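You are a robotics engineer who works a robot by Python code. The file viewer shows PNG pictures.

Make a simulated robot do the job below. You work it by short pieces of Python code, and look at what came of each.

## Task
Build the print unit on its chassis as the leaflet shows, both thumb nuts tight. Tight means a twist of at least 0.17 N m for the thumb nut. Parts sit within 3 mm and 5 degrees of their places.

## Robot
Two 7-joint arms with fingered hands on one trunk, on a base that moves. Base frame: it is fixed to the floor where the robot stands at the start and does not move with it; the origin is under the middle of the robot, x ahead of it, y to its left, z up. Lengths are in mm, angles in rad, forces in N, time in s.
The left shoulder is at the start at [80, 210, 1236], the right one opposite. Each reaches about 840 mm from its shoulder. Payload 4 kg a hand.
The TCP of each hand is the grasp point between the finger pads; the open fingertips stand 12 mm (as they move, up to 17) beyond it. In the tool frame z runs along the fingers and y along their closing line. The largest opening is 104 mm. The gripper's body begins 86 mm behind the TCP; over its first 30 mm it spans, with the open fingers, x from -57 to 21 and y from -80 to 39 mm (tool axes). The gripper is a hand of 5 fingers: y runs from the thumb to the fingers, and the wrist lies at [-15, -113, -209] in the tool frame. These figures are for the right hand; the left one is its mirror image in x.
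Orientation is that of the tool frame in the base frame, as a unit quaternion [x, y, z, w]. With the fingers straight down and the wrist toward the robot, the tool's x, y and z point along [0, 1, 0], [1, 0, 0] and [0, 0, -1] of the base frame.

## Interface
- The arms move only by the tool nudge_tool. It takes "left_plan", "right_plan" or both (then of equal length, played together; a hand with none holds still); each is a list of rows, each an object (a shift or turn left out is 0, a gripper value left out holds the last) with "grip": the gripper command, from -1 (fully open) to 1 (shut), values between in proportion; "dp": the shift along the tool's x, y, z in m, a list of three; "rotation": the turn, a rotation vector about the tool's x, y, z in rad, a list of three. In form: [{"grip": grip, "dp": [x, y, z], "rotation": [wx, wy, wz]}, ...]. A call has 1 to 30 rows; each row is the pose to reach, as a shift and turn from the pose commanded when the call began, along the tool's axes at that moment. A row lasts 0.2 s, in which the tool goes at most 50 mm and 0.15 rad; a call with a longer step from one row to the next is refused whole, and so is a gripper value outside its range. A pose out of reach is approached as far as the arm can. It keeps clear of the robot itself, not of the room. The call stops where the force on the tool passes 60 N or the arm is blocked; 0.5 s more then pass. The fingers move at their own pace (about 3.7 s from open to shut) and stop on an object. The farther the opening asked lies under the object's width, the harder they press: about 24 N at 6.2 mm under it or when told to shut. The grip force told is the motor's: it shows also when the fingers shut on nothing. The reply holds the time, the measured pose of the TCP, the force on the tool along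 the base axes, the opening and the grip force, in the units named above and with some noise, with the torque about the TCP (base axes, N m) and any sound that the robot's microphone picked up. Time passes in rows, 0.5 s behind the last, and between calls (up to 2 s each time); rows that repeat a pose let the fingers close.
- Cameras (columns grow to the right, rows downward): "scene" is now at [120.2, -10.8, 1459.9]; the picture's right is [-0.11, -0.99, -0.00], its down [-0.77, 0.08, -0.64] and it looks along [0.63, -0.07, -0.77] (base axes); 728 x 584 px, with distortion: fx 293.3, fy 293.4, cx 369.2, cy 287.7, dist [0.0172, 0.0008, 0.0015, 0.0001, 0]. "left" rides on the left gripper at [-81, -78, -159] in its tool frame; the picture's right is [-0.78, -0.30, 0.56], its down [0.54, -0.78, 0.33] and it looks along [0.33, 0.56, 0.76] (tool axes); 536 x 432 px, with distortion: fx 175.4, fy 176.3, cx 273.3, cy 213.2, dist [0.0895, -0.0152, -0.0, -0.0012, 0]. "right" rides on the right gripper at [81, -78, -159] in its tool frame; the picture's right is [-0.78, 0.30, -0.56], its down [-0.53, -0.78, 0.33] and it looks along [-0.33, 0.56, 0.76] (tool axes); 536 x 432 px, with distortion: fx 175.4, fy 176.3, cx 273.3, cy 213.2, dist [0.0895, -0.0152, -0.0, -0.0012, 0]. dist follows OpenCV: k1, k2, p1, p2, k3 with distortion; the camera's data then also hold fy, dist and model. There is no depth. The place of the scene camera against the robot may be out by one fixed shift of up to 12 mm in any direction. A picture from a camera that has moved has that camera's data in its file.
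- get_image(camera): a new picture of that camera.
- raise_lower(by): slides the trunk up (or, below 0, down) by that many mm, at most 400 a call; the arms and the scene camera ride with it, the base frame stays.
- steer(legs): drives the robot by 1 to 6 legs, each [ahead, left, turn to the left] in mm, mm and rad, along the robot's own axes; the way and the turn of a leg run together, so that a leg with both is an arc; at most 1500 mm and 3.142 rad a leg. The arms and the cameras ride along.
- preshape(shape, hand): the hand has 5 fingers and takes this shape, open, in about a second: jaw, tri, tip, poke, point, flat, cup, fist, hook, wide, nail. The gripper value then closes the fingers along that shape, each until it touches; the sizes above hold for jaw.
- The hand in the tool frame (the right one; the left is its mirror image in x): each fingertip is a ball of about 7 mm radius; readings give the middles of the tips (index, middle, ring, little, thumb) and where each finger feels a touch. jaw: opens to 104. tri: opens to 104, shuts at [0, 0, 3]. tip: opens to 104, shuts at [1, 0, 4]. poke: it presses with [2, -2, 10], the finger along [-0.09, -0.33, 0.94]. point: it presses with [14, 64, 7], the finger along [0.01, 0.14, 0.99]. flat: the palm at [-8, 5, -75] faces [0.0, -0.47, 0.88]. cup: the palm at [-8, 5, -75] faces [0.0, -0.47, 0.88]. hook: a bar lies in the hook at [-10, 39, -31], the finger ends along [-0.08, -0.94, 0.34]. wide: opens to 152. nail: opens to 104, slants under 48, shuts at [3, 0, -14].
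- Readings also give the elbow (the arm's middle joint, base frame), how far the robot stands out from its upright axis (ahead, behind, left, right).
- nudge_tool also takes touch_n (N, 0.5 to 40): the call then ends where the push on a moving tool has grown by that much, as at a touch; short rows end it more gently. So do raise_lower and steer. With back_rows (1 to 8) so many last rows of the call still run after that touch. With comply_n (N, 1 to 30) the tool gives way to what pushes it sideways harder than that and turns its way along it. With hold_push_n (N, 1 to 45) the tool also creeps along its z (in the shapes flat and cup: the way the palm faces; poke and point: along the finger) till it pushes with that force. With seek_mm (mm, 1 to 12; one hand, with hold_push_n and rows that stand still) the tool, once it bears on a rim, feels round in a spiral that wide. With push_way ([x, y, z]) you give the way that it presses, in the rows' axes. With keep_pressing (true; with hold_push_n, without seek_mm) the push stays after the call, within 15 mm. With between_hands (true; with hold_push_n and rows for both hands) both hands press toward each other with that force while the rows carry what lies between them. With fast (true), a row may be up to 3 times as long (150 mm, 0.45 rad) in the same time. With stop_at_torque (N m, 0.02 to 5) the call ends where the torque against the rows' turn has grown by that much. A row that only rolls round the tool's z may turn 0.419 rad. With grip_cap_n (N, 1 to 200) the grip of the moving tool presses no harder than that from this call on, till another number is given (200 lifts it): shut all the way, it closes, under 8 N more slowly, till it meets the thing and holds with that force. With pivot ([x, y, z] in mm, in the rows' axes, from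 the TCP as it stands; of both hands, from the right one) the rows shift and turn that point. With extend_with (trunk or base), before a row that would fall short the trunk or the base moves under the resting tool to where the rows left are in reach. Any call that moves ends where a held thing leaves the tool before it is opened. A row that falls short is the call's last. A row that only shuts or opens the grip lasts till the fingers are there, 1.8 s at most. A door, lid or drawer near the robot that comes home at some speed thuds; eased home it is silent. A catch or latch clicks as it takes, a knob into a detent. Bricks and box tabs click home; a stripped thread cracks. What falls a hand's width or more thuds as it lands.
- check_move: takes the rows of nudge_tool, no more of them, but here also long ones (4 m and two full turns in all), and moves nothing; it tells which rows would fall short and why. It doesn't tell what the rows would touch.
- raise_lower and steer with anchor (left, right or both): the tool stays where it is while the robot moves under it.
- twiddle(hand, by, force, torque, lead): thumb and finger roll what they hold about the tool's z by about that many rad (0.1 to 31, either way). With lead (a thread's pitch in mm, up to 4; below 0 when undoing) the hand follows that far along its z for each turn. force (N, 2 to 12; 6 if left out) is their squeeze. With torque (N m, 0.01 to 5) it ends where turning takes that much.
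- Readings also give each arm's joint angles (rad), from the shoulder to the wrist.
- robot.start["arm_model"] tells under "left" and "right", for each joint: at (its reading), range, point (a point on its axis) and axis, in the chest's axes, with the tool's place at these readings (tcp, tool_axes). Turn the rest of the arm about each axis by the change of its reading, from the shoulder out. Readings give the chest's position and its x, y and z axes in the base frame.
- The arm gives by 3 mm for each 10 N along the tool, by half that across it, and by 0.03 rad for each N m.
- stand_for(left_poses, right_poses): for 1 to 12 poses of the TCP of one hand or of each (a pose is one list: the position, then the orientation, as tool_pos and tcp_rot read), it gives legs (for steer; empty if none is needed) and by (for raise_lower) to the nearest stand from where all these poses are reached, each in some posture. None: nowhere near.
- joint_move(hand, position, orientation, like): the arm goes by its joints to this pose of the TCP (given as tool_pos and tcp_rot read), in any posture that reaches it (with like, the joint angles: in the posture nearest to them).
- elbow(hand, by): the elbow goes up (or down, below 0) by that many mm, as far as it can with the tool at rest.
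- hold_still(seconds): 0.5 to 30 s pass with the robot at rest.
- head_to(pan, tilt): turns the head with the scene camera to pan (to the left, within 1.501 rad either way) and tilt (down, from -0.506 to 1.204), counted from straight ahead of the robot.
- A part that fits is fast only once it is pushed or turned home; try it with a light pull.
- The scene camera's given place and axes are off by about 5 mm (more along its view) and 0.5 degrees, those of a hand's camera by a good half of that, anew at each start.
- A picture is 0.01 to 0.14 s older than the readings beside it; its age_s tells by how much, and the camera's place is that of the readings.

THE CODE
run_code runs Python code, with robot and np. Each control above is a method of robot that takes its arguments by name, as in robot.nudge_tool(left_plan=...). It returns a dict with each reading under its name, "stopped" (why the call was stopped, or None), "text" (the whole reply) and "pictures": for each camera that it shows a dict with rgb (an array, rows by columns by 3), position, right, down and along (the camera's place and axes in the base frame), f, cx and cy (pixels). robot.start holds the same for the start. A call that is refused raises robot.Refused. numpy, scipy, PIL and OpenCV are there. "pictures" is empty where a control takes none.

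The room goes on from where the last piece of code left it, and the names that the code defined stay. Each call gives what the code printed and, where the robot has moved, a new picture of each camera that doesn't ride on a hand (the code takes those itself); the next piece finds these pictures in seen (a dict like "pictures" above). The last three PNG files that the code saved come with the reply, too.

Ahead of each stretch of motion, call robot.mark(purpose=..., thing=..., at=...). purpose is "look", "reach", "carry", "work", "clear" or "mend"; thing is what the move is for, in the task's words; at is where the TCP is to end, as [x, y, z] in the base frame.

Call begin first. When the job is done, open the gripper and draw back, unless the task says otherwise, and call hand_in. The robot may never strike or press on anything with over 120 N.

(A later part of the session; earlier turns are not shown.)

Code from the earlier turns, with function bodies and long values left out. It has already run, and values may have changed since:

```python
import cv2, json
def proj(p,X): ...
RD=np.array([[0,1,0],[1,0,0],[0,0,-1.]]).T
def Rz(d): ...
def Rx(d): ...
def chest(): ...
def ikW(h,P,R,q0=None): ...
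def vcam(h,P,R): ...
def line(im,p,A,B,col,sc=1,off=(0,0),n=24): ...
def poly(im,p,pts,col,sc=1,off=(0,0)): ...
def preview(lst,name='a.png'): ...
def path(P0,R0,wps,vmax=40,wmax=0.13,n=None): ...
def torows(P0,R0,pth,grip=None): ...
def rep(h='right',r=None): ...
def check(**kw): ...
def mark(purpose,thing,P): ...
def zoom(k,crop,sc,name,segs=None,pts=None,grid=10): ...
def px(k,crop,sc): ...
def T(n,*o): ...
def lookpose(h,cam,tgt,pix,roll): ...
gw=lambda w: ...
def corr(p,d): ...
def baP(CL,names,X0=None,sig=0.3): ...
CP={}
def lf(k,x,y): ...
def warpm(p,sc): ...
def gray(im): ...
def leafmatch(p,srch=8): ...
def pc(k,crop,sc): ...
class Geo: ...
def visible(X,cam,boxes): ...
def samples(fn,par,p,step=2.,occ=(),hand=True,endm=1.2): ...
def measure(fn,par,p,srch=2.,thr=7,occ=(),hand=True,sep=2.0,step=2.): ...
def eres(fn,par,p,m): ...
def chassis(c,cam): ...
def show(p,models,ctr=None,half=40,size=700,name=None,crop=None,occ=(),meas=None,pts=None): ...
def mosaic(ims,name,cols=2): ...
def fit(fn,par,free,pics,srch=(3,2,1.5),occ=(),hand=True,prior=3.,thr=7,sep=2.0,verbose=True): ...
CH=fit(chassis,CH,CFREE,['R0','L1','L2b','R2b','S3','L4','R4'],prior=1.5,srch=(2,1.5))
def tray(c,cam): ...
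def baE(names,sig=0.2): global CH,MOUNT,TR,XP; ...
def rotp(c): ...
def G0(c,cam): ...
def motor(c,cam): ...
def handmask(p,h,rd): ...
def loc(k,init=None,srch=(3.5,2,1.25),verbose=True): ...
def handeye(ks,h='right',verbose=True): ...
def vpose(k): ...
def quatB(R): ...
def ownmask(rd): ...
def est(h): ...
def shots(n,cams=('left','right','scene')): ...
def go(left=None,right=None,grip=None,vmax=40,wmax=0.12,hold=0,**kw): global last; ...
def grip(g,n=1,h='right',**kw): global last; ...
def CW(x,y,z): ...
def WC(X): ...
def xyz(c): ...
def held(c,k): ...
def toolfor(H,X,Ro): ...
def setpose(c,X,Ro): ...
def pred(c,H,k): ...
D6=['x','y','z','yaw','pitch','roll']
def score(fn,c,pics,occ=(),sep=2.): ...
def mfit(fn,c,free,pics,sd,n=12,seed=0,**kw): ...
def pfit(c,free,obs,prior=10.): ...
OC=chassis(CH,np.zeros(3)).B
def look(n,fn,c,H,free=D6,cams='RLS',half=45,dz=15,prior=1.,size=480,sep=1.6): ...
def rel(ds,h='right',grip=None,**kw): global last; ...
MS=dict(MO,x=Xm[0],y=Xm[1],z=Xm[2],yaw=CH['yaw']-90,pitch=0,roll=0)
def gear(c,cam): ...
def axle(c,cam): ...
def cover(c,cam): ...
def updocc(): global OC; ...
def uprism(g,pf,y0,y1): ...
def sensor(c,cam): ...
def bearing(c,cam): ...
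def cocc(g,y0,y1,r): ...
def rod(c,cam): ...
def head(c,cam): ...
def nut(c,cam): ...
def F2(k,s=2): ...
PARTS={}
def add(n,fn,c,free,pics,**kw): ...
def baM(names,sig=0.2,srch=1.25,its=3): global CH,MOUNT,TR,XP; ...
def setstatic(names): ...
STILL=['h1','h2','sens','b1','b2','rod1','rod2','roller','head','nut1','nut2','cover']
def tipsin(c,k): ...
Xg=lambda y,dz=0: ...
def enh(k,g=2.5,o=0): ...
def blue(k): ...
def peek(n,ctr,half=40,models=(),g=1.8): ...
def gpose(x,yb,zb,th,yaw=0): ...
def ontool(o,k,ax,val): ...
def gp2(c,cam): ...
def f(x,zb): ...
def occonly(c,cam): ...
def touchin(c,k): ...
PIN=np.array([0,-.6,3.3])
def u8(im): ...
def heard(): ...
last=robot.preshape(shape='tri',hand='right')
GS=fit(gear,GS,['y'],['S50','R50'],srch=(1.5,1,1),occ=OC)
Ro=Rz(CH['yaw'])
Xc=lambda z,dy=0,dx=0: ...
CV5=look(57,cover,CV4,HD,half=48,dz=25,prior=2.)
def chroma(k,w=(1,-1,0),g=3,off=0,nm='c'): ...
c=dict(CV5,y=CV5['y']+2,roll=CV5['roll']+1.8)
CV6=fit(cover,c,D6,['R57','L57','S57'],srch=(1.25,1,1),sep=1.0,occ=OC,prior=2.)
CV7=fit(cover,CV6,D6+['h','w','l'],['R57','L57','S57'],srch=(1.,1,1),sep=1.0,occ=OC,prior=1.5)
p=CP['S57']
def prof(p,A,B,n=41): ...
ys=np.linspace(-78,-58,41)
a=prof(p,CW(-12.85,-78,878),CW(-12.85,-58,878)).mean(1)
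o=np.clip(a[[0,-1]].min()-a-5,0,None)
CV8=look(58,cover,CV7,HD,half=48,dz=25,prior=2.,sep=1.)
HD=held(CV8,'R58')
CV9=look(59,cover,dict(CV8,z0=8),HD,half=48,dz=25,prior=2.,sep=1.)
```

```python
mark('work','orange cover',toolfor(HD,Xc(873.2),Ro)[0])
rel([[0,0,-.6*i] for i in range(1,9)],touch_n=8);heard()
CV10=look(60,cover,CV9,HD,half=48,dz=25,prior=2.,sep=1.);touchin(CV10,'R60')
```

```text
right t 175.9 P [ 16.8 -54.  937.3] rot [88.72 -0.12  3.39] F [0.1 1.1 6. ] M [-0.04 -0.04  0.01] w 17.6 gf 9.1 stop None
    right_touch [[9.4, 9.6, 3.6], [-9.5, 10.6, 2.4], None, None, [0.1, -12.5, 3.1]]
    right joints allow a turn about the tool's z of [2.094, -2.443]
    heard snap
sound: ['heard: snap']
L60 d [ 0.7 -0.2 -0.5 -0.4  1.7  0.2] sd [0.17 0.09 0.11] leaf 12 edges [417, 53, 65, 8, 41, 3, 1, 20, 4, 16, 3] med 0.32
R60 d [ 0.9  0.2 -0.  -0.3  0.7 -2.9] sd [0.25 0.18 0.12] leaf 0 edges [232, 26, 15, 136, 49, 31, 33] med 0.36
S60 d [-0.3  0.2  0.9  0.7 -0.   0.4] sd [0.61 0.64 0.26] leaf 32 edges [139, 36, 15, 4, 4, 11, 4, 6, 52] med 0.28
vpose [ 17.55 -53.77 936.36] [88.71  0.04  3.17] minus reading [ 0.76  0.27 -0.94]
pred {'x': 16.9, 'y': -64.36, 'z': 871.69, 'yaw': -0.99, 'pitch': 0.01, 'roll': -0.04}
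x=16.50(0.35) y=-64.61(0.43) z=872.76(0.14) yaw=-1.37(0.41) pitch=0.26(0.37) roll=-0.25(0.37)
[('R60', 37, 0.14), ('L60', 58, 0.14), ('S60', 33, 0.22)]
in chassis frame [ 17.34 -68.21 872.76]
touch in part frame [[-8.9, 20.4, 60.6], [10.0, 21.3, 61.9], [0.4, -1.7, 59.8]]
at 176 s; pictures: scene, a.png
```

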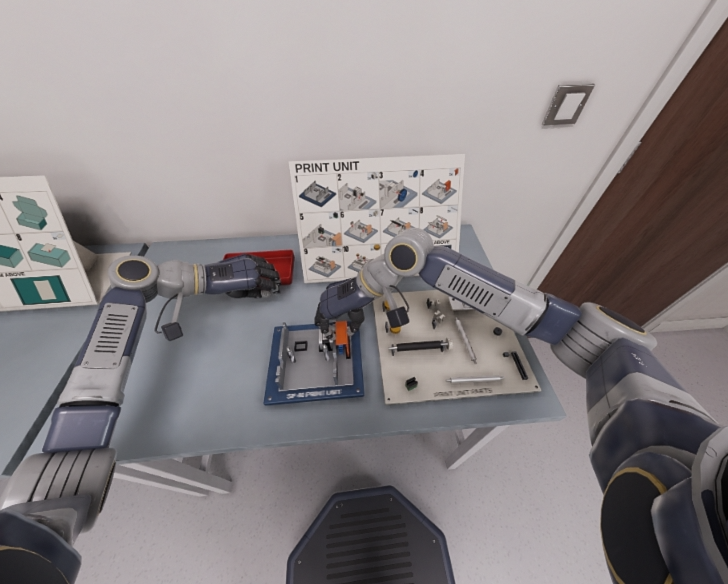

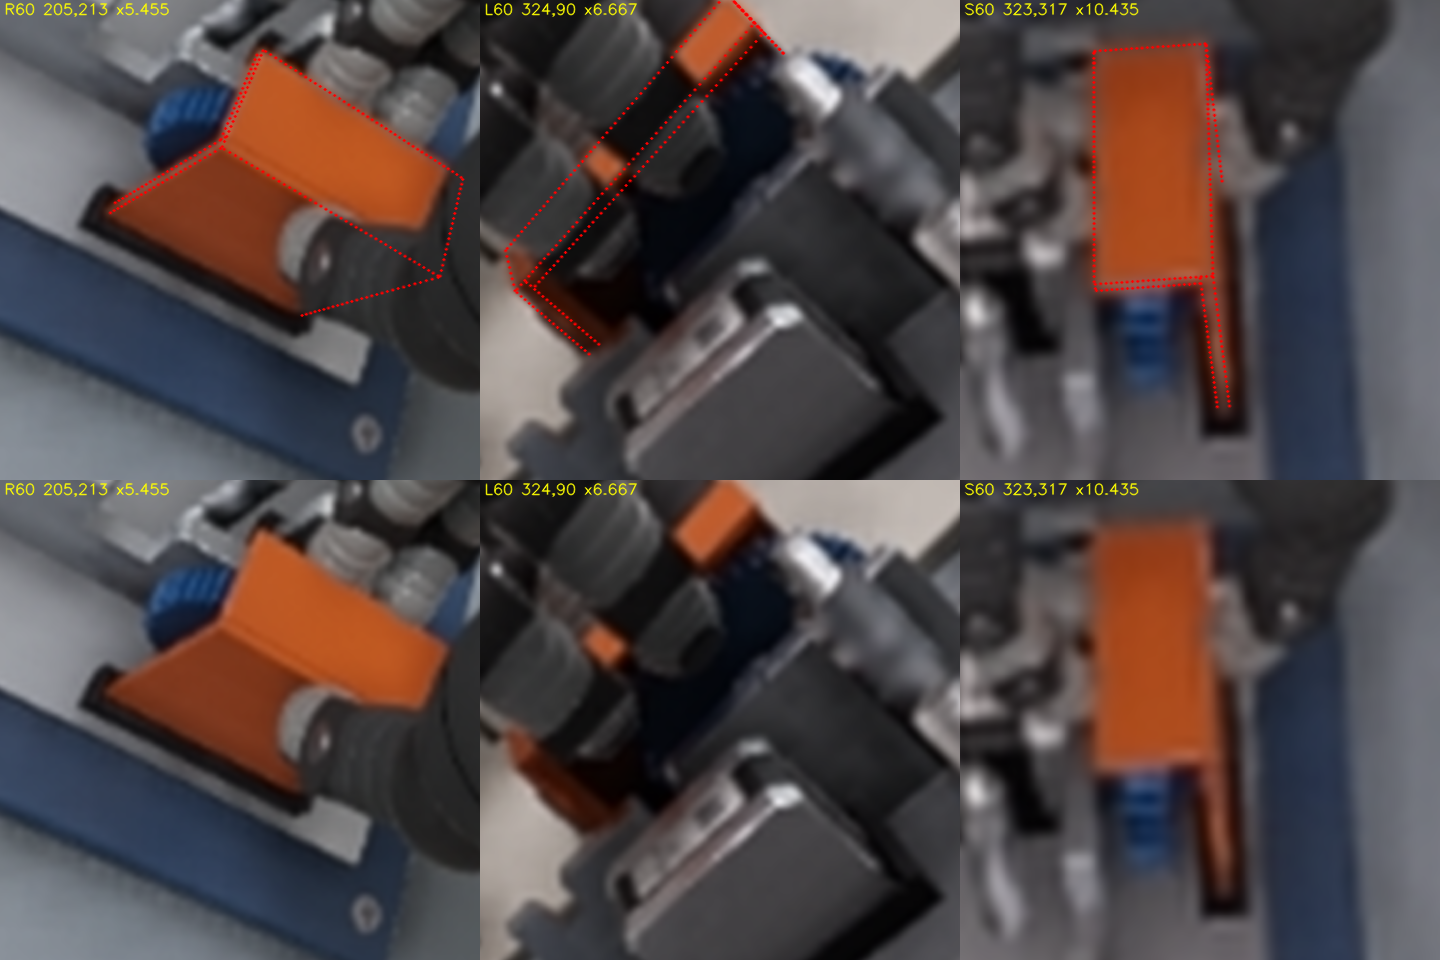

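```python
rel([[0,0,.9*i] for i in range(1,6)]+[[0,0,4.5]]*2);heard()
CV11=look(61,cover,CV10,held(CV10,'R60'),half=48,dz=25,prior=2.,sep=1.)
print(PARTS['sens'][1:])
mosaic([show(enh(k,1.6),ms,xyz(PARTS['sens'][1])+[0,0,10],25,360,occ=OC) for ms in([PARTS['sens'][:2]],[]) for k in('S61','L61','R51','R61')],'b.png',4)
```

```text
right t 177.3 P [ 17.3 -53.1 939.2] rot [88.71 -0.03  3.26] F [-0.7 -0.7  0.5] M [ 0.    0.   -0.02] w 17.1 gf 8.9 stop None
    right_mean force [-0.67, -0.2, -0.51]
    right_touch [[9.1, 10.5, 4.5], [-9.6, 10.2, 4.0], None, None, [0.4, -12.6, 2.7]]
    right joints allow a turn about the tool's z of [3.316, -2.443]
sound: []
L61 d [ 0.6 -0.3 -0.5 -0.5  1.9  0.2] sd [0.18 0.09 0.11] leaf 12 edges [411, 54, 67, 8, 40, 3, 1, 21, 3, 15, 3] med 0.32
R61 d [-0.7 -0.1  0.2 -1.4  1.4 -0.9] sd [0.27 0.2  0.13] leaf 0 edges [229, 26, 17, 136, 46, 31, 32] med 0.4
S61 d [-0.2  0.2  0.9  0.6 -0.1  0.4] sd [0.61 0.64 0.25] leaf 32 edges [139, 38, 15, 3, 4, 11, 5, 6, 52] med 0.27
vpose [ 17.7  -53.78 937.31] [88.7   0.12  3.12] minus reading [ 0.41 -0.67 -1.89]
pred {'x': 16.58, 'y': -64.67, 'z': 873.72, 'yaw': -1.37, 'pitch': 0.34, 'roll': -0.3}
x=16.45(0.32) y=-64.40(0.41) z=872.95(0.14) yaw=-1.31(0.37) pitch=0.36(0.34) roll=0.05(0.37)
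[('R61', 37, 0.11), ('L61', 53, 0.12), ('S61', 32, 0.14)]
in chassis frame [ 17.28 -68.   872.95]
({'x': np.float64(-82.98239036612405), 'y': np.float64(-188.3928750295433), 'z': np.float64(864.542498820859), 'yaw': np.float64(19.23920117806018), 'w': np.float64(13.798932394228055), 'l': np.float64(19.449805867700046), 'h': np.float64(24.697770909453027), 's': np.float64(4.03827881923254), 'd': np.float64(12.690744853379266), 'g': np.float64(13.40306160237488)}, ['x', 'y', 'yaw', 'w', 'l', 'h', 's', 'd', 'g'])
at 177 s; pictures: scene, a.png, b.png
```

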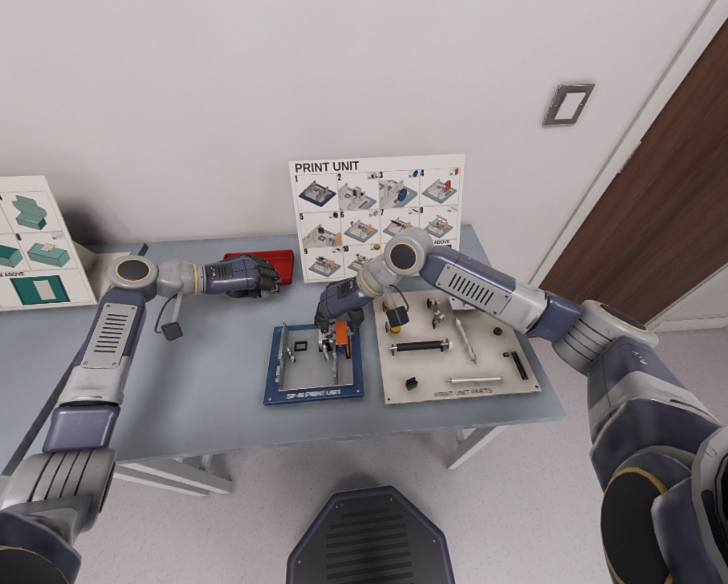

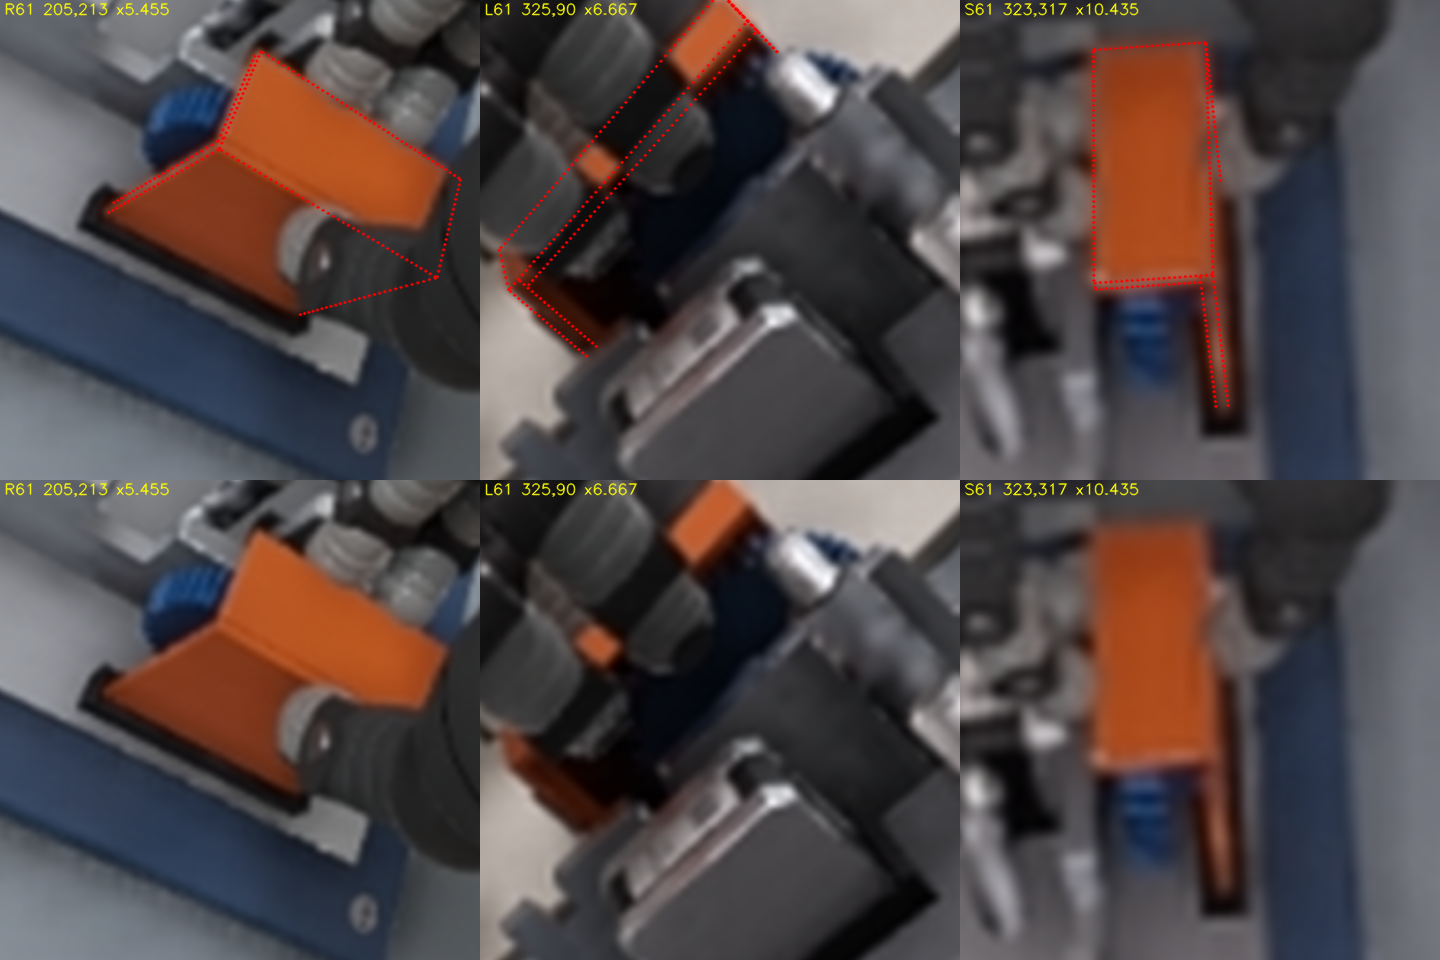

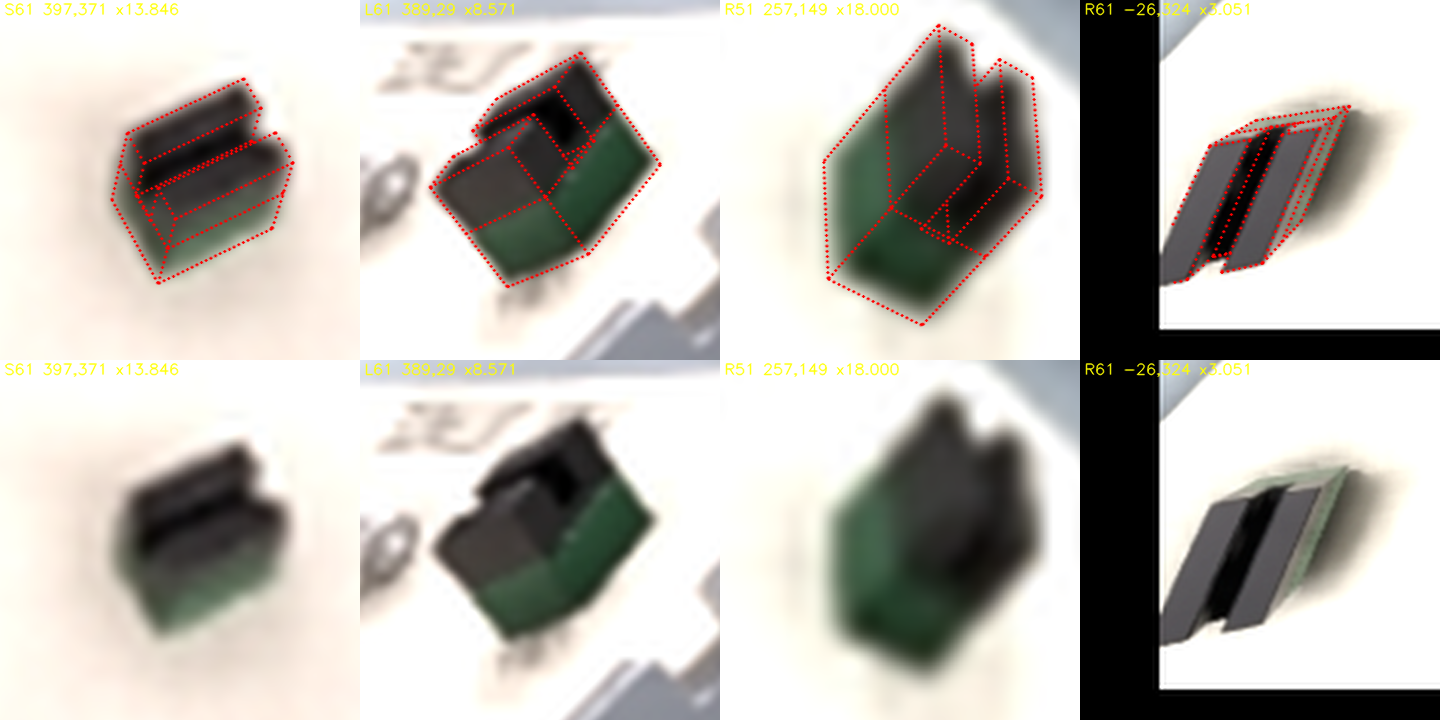

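```python
rel([[0,0,1.2],[0,0,2.5],[0,0,2.5],[0,0,2.5]]);heard()
assert last['right_mean force'][2]<-1.5
SE=PARTS['sens'][1]
Rs=Rz(SE['yaw'])@Rx(12)@RD
Pg=xyz(SE)+[0,0,18.7]-Rs@PIN
P0,R0=est('right')
mark('clear','orange cover',P0+[0,0,25])
grip(gw(32),2)
assert not any(last.get('right_touch') or [])
PARTS['cover']=(cover,CV11,D6);STILL.append('cover');STILL.remove('sens');setstatic(STILL)
mark('reach','sensor',Pg)
go(right=[(P0+[0,0,22],R0),(P0+[-25,-35,40],Rz(-20)@R0),(Pg+[0,0,60],Rs),(Pg+[0,0,30],Rs)],vmax=25,hold=0)
assert last['stopped'] is None
e=est('right');last=robot.preshape(shape='tip',hand='right');rep()
shots(62)
SE2=fit(sensor,SE,['x','y','yaw','w','l','h'],['R62','L62','S61','R61'],srch=(2,1.5,1),occ=OC,prior=1.)
mosaic([show(enh(k,1.3),ms,xyz(SE)+[0,0,10],25,360,occ=OC) for ms in([(sensor,SE2)],) for k in('S62','L62','R62','R61')]+[show(enh(k,1.5),[(cover,CV11),(gear,GS)],Xc(910),50,360,occ=OC) for k in('S62','L62','R62')],'a.png',4)
```

```text
right t 178.2 P [ 17.9 -54.2 939.3] rot [88.71 -0.01  3.37] F [ 0.4  0.8 -4.9] M [ 0.07 -0.02 -0.01] w 16.2 gf 8.5 stop None
    right_mean force [-0.15, 2.07, -5.15]
    right_touch [[10.1, 11.4, 4.4], [-8.4, 10.8, 4.0], None, None, [0.4, -12.1, 2.7]]
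    right joints allow a turn about the tool's z of [3.316, -2.443]
sound: []
right t 180.8 P [ 18.1 -54.2 938.9] rot [88.71 -0.03  3.26] F [ 0.9 -0.2  0.2] M [ 0.04 -0.02  0.01] w 31.8 gf 0.0 stop None
    right_mean force [-0.1, 0.29, -0.77]
    right joints allow a turn about the tool's z of [3.316, -2.443]
[8.9, 22.8, 3.5] [0.6, -23.2, 2.2]
right t 184.0 P [ -82.  -189.   917.6] rot [18.96  3.97 11.52] F [ 0.4 -0.  -0.3] M [-0.03  0.01  0.  ] w 31.8 gf 0.1 stop None
    right joints allow a turn about the tool's z of [0.873, -4.014]
right t 184.9 P [ -81.3 -188.8  918.4] rot [18.96  4.02 11.42] F [-0.1  0.4  0.1] M [ 0.01 -0.01 -0.03] w 98.8 gf 0.0 stop None
L62 d [ 0.7 -0.2 -0.5 -0.3  1.7 -0.1] sd [0.18 0.09 0.11] leaf 12 edges [414, 59, 65, 8, 9, 3, 4, 14, 10, 20, 46] med 0.36
R62 d [ 0.9  0.4  0.8 -2.6 -0.  -0. ] sd [0.2  0.18 0.16] leaf 29 edges [348, 37, 28, 18, 47] med 0.31
S62 d [-0.4  0.   0.8  0.3  0.2  0.4] sd [0.56 0.67 0.28] leaf 40 edges [165, 51, 28, 3, 1, 7, 6, 6, 21, 22, 18, 19] med 0.27
vpose [ -82.35 -188.84  917.46] [18.9   4.05 11.42] minus reading [-1.03 -0.   -0.94]
x=-82.97(0.03) y=-188.47(0.05) yaw=19.37(0.26) w=13.88(0.08) l=19.93(0.09) h=24.33(0.21)
[('R62', 37, 0.16), ('L62', 41, 0.17), ('S61', 11, 0.19), ('R61', 137, 0.16)]
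at 185 s; pictures: scene, a.png
```

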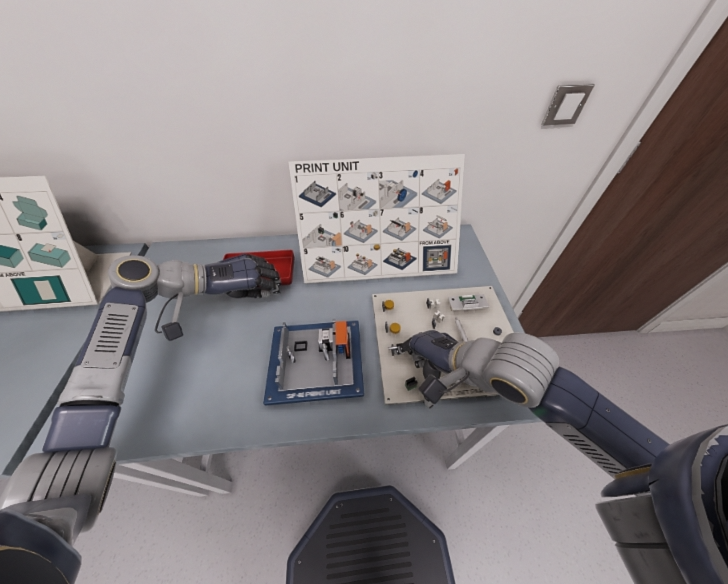

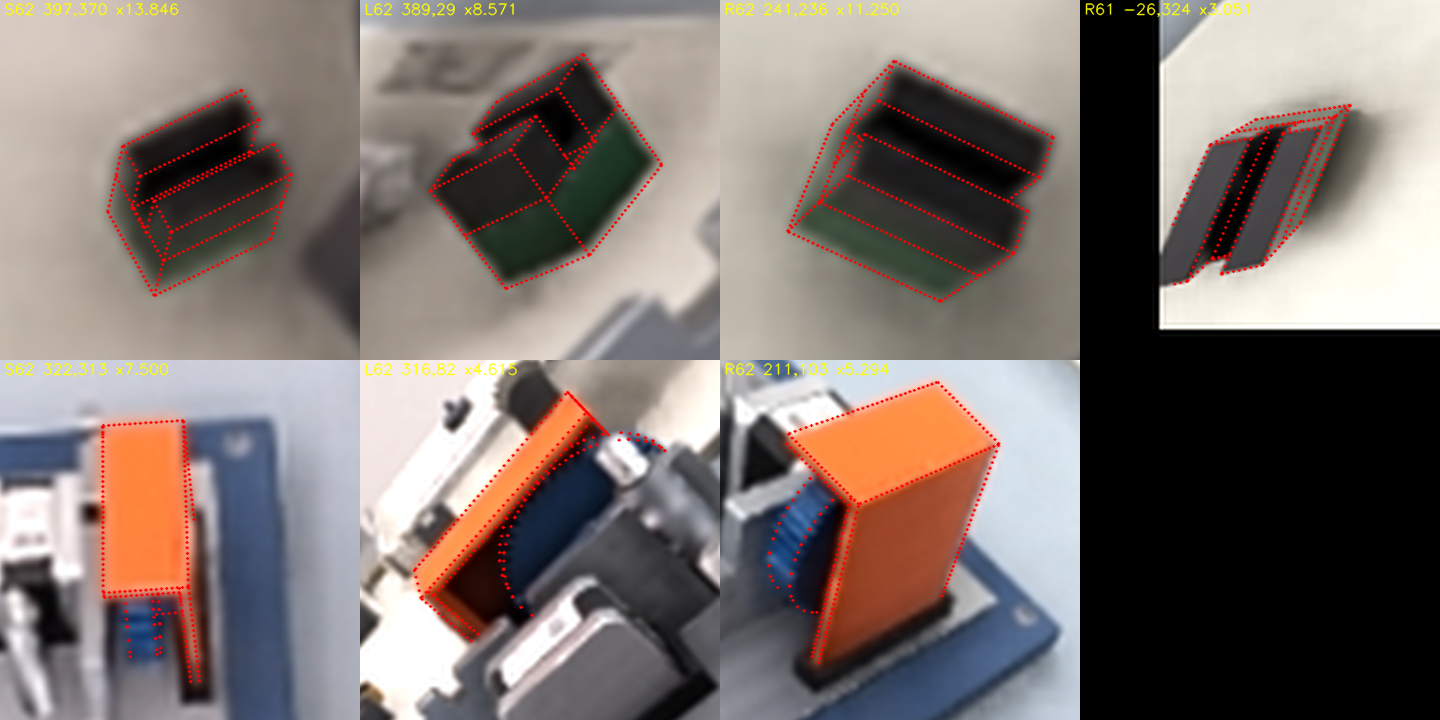

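```python
Rs=Rz(SE2['yaw'])@Rx(12)@RD
Pg=xyz(SE2)+[0,0,18.7]-Rs@PIN
go(right=[(Pg,Rs)],vmax=3.2,grip=gw(26),hold=1,grip_cap_n=16)
assert last['stopped'] is None
shots(63);tipsin(SE2,'R63')
P,R=est('right');d=Pg-P;print('d',d)
assert np.abs(d).max()<3
rel([d],grip=1);grip(1,2)
shots(64)
SE3=fit(sensor,dict(SE2,pitch=0,roll=0),D6,['R64','L64'],srch=(1.5,1.25,1),occ=OC,prior=1.);touchin(SE3,'R64')
mosaic([show(enh(k,1.5),ms,xyz(SE)+[0,0,12],25,480,occ=OC) for ms in([(sensor,SE3)],) for k in('R64','L64','S64')],'a.png',3)
```

```text
right t 187.9 P [ -83.4 -189.5  885. ] rot [18.96  4.02 11.42] F [ 0.2  0.1 -0.5] M [-0.02  0.    0.  ] w 24.6 gf 0.0 stop None
    right joints allow a turn about the tool's z of [2.443, -3.84]
L63 d [ 0.7 -0.3 -0.5 -0.5  1.7  0.1] sd [0.18 0.11 0.11] leaf 12 edges [420, 47, 65, 8, 9, 4, 3, 14, 10, 20, 47] med 0.37
R63 d [-0.1  0.8 -0.2  0.   0.2 -0.8] sd [0.16 0.15 0.14] leaf 22 edges [408, 40, 26, 2, 5, 31, 8, 54] med 0.36
S63 d [-0.4  0.1  0.7  0.5  0.2  0.5] sd [0.56 0.66 0.27] leaf 40 edges [167, 51, 29, 3, 4, 7, 7, 13, 22, 22, 18, 19] med 0.26
vpose [ -83.25 -189.06  885.59] [18.89  4.05 11.42] minus reading [0.17 0.46 0.59]
tips in part frame [[19.5, 0.8, 17.2], [-21.2, 0.4, 17.9]]
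d [1.074 0.135 0.875]
right t 188.6 P [ -81.2 -188.7  887.2] rot [18.96  3.97 11.52] F [ 0.2 -0.3  0.8] M [-0.    0.03 -0.03] w 7.7 gf 2.7 stop None
    right_touch [[1.3, 5.5, 4.1], None, None, None, [-0.4, -8.0, 2.8]]
    right joints allow a turn about the tool's z of [2.443, -3.84]
right t 189.5 P [ -81.  -188.5  887.2] rot [18.96  4.02 11.42] F [-0.4 -0.8 -0.9] M [-0.03  0.01  0.01] w 7.0 gf 16.1 stop None
    right_mean force [0.16, 0.03, 0.18]
    right_touch [[2.3, 5.3, 3.8], None, None, None, [0.3, -8.5, 3.4]]
    right joints allow a turn about the tool's z of [2.443, -3.84]
[2.3, 8.8, 3.7] [0.0, -14.2, 3.2]
L64 d [ 0.7 -0.2 -0.5 -0.4  1.7 -0. ] sd [0.18 0.11 0.11] leaf 12 edges [413, 50, 65, 8, 9, 3, 3, 14, 10, 21, 47] med 0.36
R64 d [ 1.1  0.3 -0.7 -1.5  2.4 -1.4] sd [0.16 0.15 0.14] leaf 22 edges [408, 40, 24, 1, 4, 32, 7, 53] med 0.37
S64 d [-0.4  0.1  0.7  0.4  0.2  0.5] sd [0.56 0.67 0.27] leaf 40 edges [167, 50, 29, 3, 4, 7, 7, 10, 22, 22, 18, 19] med 0.26
vpose [ -82.13 -188.69  886.11] [18.9   4.05 11.43] minus reading [-1.11 -0.18 -1.09]
x=-83.07(0.22) y=-188.27(0.23) z=866.21(0.22) yaw=25.12(1.13) pitch=-0.31(0.81) roll=0.24(0.71)
[('R64', 27, 0.15), ('L64', 16, 0.06)]
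touch in part frame [[6.3, 1.8, 16.6], [-7.6, 1.2, 16.7]]
at 189 s; pictures: scene, a.png
```

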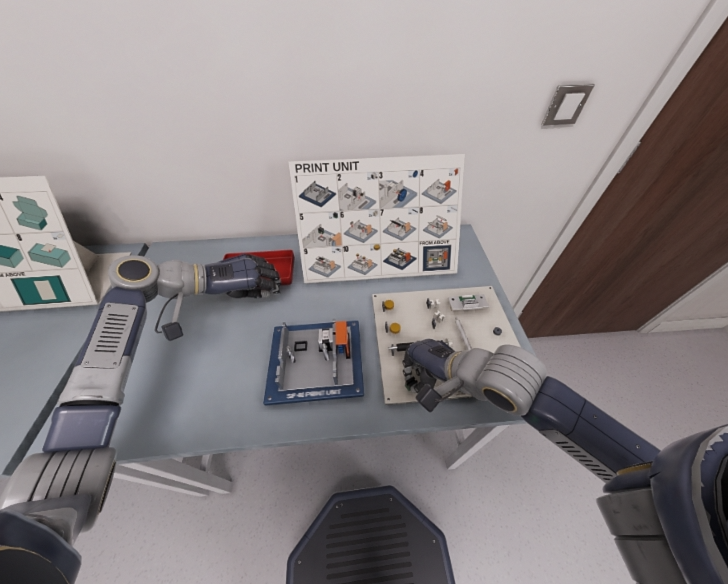

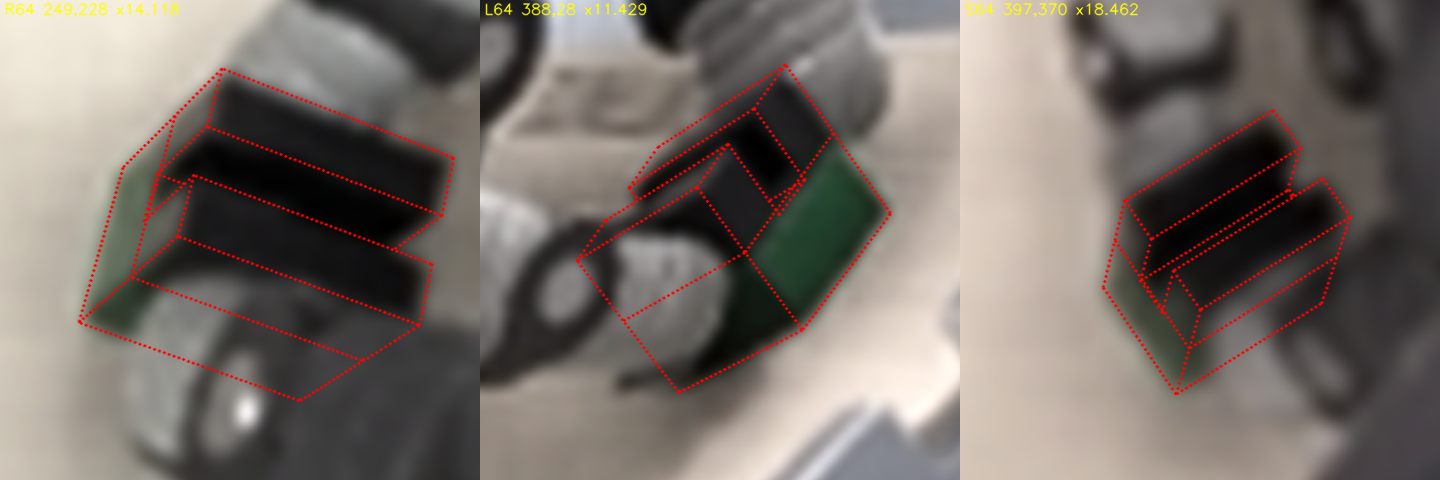

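```python
HD=held(SE3,'R64');Ro=Rz(CH['yaw'])
Xs=lambda z,dx=0,dy=0:CW(25.75+dx,36.0+dy,z)
P0,R0=est('right')
mark('carry','sensor',toolfor(HD,Xs(873.2),Ro)[0])
wps=[(P0+[0,0,10],R0),(P0+[3,15,45],R0),toolfor(HD,CW(-38,-60,946),Ro),toolfor(HD,CW(20,22,946),Ro),toolfor(HD,Xs(920,1,-3),Ro),toolfor(HD,Xs(895,0,-.5),Ro),toolfor(HD,Xs(884.5),Ro)]
go(right=wps,vmax=20,hold=1)
SE4=look(65,sensor,SE3,HD,half=32,dz=10,prior=1.5);touchin(SE4,'R65')
```

```text
right t 194.3 P [ 27.6  39.8 906.4] rot [-6.45 -1.06 11.99] F [-0.6 -0.6  0.2] M [ 0.02 -0.05  0.  ] w 6.9 gf 16.1 stop None
    right_touch [[1.1, 4.7, 4.7], None, None, None, [2.1, -8.8, 2.9]]
    right joints allow a turn about the tool's z of [1.92, -3.84]
L65 d [-0.2  1.2 -0.9 -0.6  1.8  0. ] sd [0.22 0.11 0.12] leaf 12 edges [300, 24, 49] med 0.37
R65 d [-1.4  1.   1.5 -0.9 -0.3 -0.5] sd [0.1  0.14 0.09] leaf 27 edges [285, 6] med 0.3
S65 d [-0.5 -0.2  0.8  0.2  0.3  0.6] sd [0.73 0.72 0.33] leaf 40 edges [27, 40, 3, 5, 4, 6, 23, 23] med 0.21
vpose [ 27.78  41.02 904.47] [-6.25 -1.03 11.91] minus reading [ 0.17  1.23 -1.93]
pred {'x': 27.03, 'y': 41.76, 'z': 884.57, 'yaw': -0.52, 'pitch': -0.07, 'roll': 0.11}
x=27.35(0.52) y=43.24(0.42) z=884.41(0.37) yaw=-6.40(1.22) pitch=-0.78(1.23) roll=3.72(2.13)
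[('R65', 16, 0.13), ('L65', 23, 0.17), ('S65', 10, 0.38)]
in chassis frame [ 26.87  39.77 884.41]
touch in part frame [[5.6, 0.9, 15.6], [-7.9, 1.6, 17.7]]
at 194 s; pictures: scene, a.png
```

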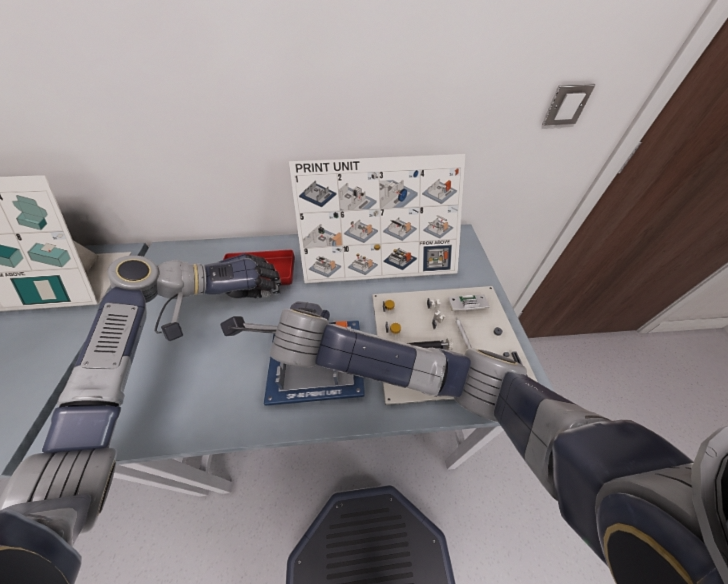

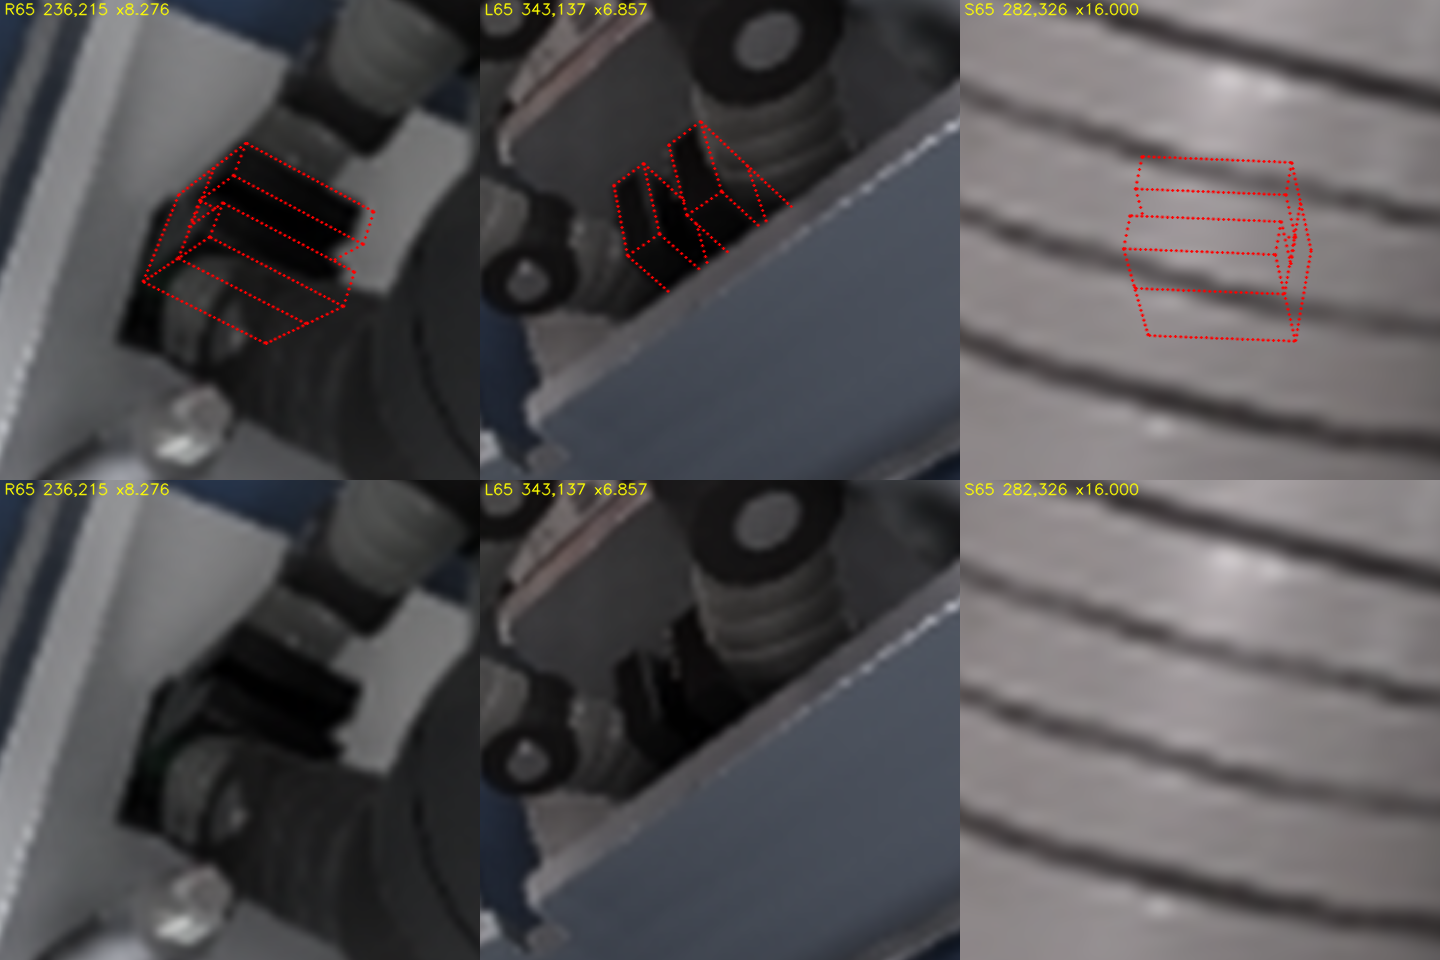

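```python
def avg(n,cams='RL',m=6):
    for x in cams:
        k=x+str(n);cam={'R':'right','L':'left','S':'scene'}[x]
        ims=[CP[k]['rgb'].astype(float)]+[robot.get_image(camera=cam)['pictures'][cam]['rgb'].astype(float) for i in range(m)]
        CP[k]['avg']=np.mean(ims,0)
def gam(k,g=.5,top=200):
    p=dict(CP[k]);im=p.get('avg',p['rgb']).astype(float);p['rgb']=np.clip(255*(im/top)**g,0,255).astype(np.uint8);return p
avg(65)
mosaic([show(gam(k,.55,130),ms,xyz(SE4)+[0,0,12],22,700,occ=OC) for ms in([(sensor,SE4)],[]) for k in('R65','L65')],'a.png',2)
print(robot.get_image(camera='right').keys())
```

```text
dict_keys(['stopped', 'text', 'taken', 'pictures'])
at 194 s; pictures: a.png
```

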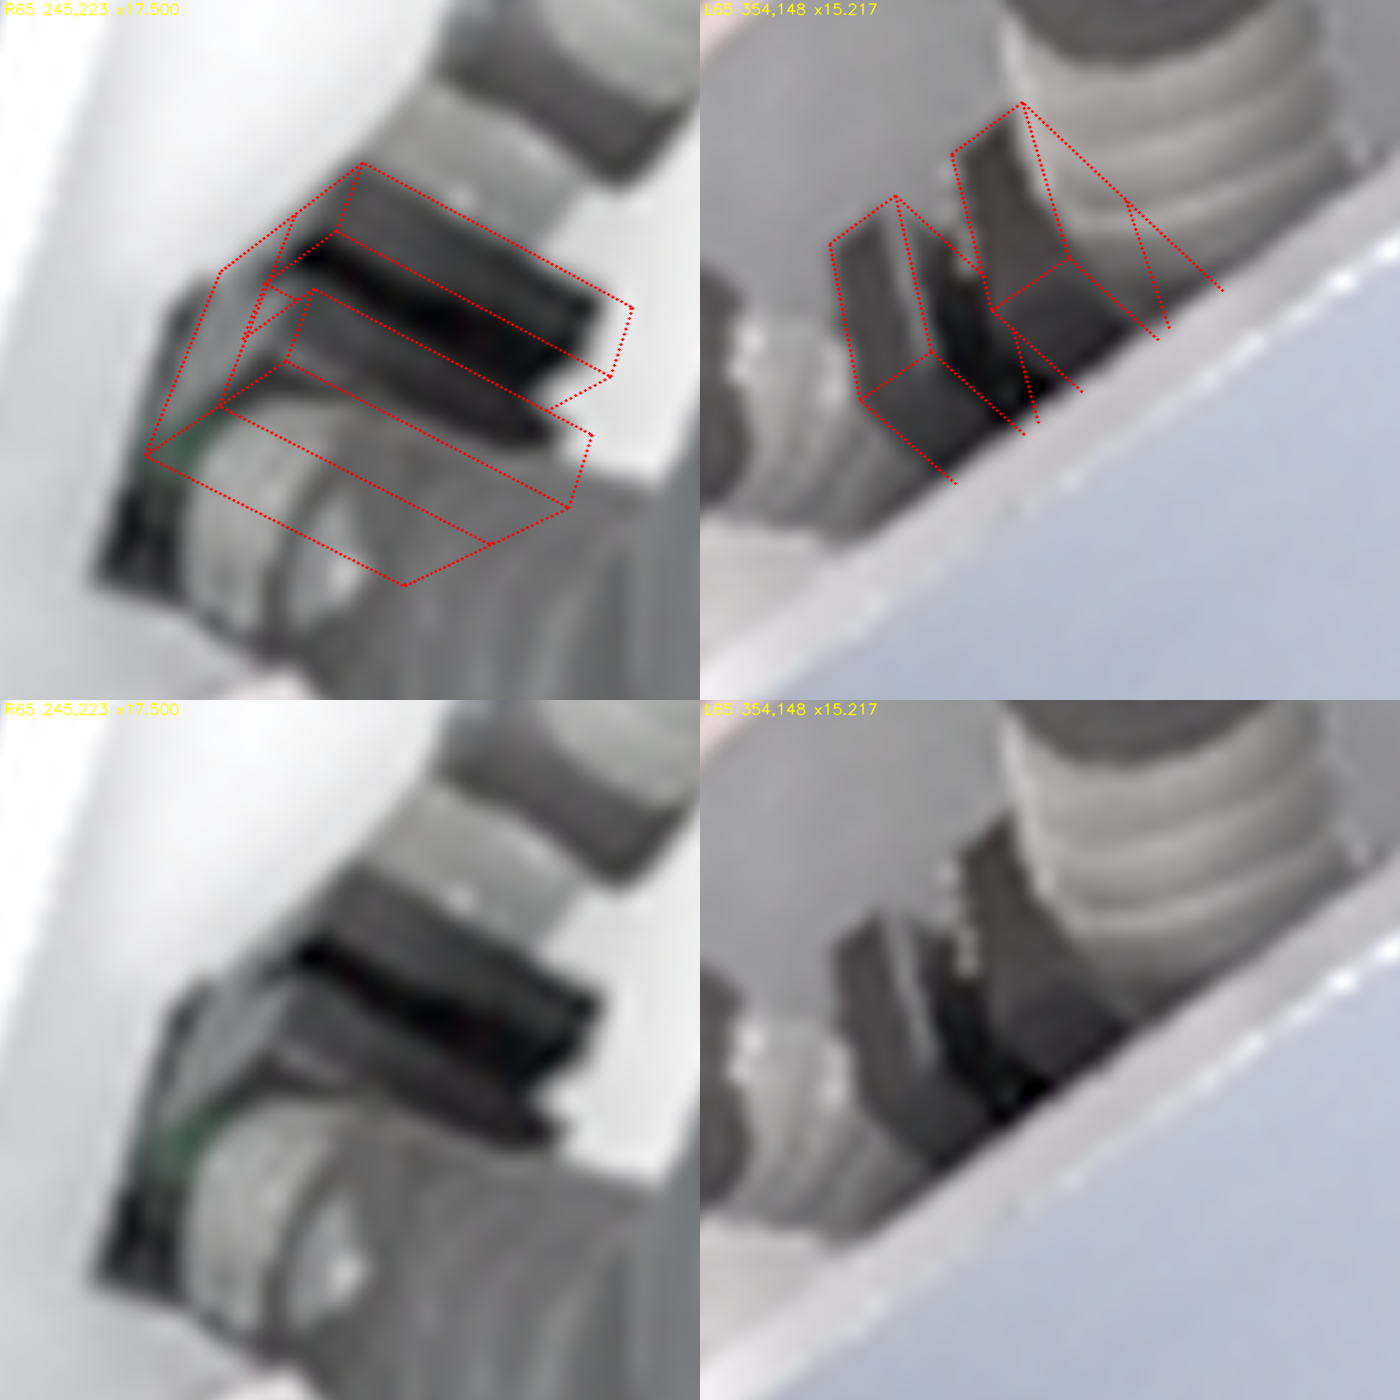

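```python
a_=pc('R65',(245,223),17.5);b_=pc('L65',(354,148),15.217)
w,l_,h,s=SE3['w']/2,SE3['l']/2,SE3['h'],2
obs=[(a_(357,160),(w,l_,h)),(a_(608,297),(w,-l_,h)),(a_(587,362),(s,-l_,h)),(a_(570,425),(-s,-l_,h)),(a_(268,345),(-w,l_,h)),(a_(297,275),(-s,l_,h)),(a_(145,468),(-w,l_,0)),
(b_(133,250),(-w,-l_,h)),(b_(190,205),(-s,-l_,h)),(b_(260,160),(s,-l_,h)),(b_(165,410),(-w,l_,h)),(b_(295,325),(s,l_,h)),(b_(380,275),(w,l_,h))]
SE5=pfit(SE4,D6,obs);print(WC(xyz(SE5)))
gs=[gam(k,.55,130) for k in('R65','L65')]
SE6=fit(sensor,SE5,D6,gs,srch=(1.25,1,1),sep=1.5,occ=OC,prior=2.);print(WC(xyz(SE6)));touchin(SE6,'R65')
mosaic([show(k,ms,xyz(SE4)+[0,0,12],22,700,occ=OC) for ms in([(sensor,SE6),(chassis,CH)],) for k in gs],'a.png',2)
```

```text
[('x', 27.68), ('y', 42.42), ('z', 880.77), ('yaw', -6.56), ('pitch', 2.7), ('roll', 0.97)] [ -0.8  -0.1   0.3   0.    0.3   0.1   0.3  -0.4   0.1   0.1  -0.    0.2  -0.2   0.   12.4  -6.7   4.3  -0.3  -3.8   5.4  13.9  -6.3  -3.2   5.5 -13.2  12. ]
[ 27.213  38.954 880.773]
x=27.67(0.52) y=42.81(0.39) z=881.51(0.91) yaw=-5.14(1.06) pitch=1.58(1.44) roll=-0.10(1.26)
[('R65', 23, 0.24), ('L65', 27, 0.36)]
[ 27.206  39.342 881.51 ]
touch in part frame [[4.5, 0.1, 18.7], [-9.1, 1.0, 20.4]]
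at 194 s; pictures: a.png
```

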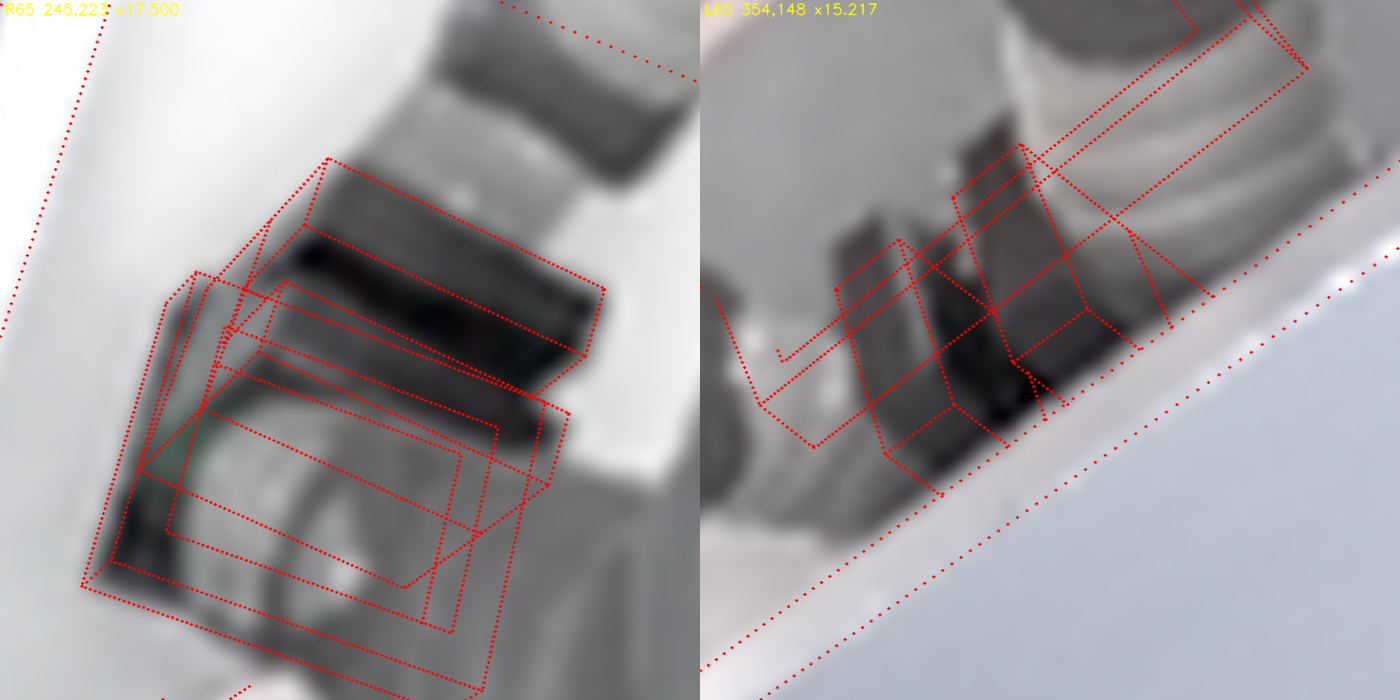

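```python
obs=obs[:7]+[(o,(-X[0],X[1],X[2])) for o,X in obs[7:]]
SE5=pfit(SE4,D6,obs);print(WC(xyz(SE5)))
SE5b=pfit(SE4,D6,obs[:6]+obs[7:]);print(WC(xyz(SE5b)))
SE6=fit(sensor,SE5,D6,gs,srch=(1.25,1,1),sep=1.5,occ=OC,prior=2.);print(WC(xyz(SE6)));touchin(SE6,'R65')
SE7=fit(sensor,SE5,D6+['l','w'],gs,srch=(1.25,1,1),sep=1.5,occ=OC,prior=2.);print(WC(xyz(SE7)));touchin(SE7,'R65')
mosaic([show(k,ms,xyz(SE4)+[0,0,12],22,700,occ=OC) for ms in([(sensor,SE7)],) for k in gs],'a.png',2)
show(gam('R65',.7,170),[(chassis,CH),(motor,MS)],xyz(SE4),75,1000,name='b.png',occ=OC);
```

```text
[('x', 26.78), ('y', 43.57), ('z', 884.29), ('yaw', -6.91), ('pitch', 0.76), ('roll', 1.48)] [-0.8 -0.3  0.5  0.1  0.5  0.3  0.4 -0.  -0.1  0.3 -0.2  0.2 -0.5 -0.4 -0.1  0.1  0.4 -0.2 -0.6  0.   0.1  0.5  0.1  0.1 -0.4 -0.1]
[ 26.307  40.094 884.288]
[('x', 27.93), ('y', 44.36), ('z', 884.38), ('yaw', -6.92), ('pitch', -1.85), ('roll', 3.3)] [-0.7 -0.5  0.4  0.1  0.3  0.4  0.1  0.1 -0.3  0.3 -0.2  0.2 -0.1  0.1  0.6 -0.1 -0.3  0.3 -0.2  0.1  0.  -0.  -0.4 -0.1]
[ 27.444  40.895 884.383]
x=26.72(0.40) y=43.36(0.28) z=884.46(0.28) yaw=-8.05(0.61) pitch=0.99(1.04) roll=1.46(0.77)
[('R65', 28, 0.18), ('L65', 37, 0.2)]
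[ 26.245  39.883 884.461]
touch in part frame [[5.7, 0.4, 15.7], [-7.8, 0.7, 17.5]]
x=26.62(0.42) y=43.89(0.34) z=885.07(0.36) yaw=-8.51(0.80) pitch=0.78(1.09) roll=0.26(1.15) l=18.96(0.48) w=13.94(0.26)
[('R65', 22, 0.19), ('L65', 37, 0.18)]
[ 26.14   40.408 885.072]
touch in part frame [[6.0, -0.4, 15.1], [-7.6, -0.3, 16.9]]
at 194 s; pictures: a.png, b.png
```

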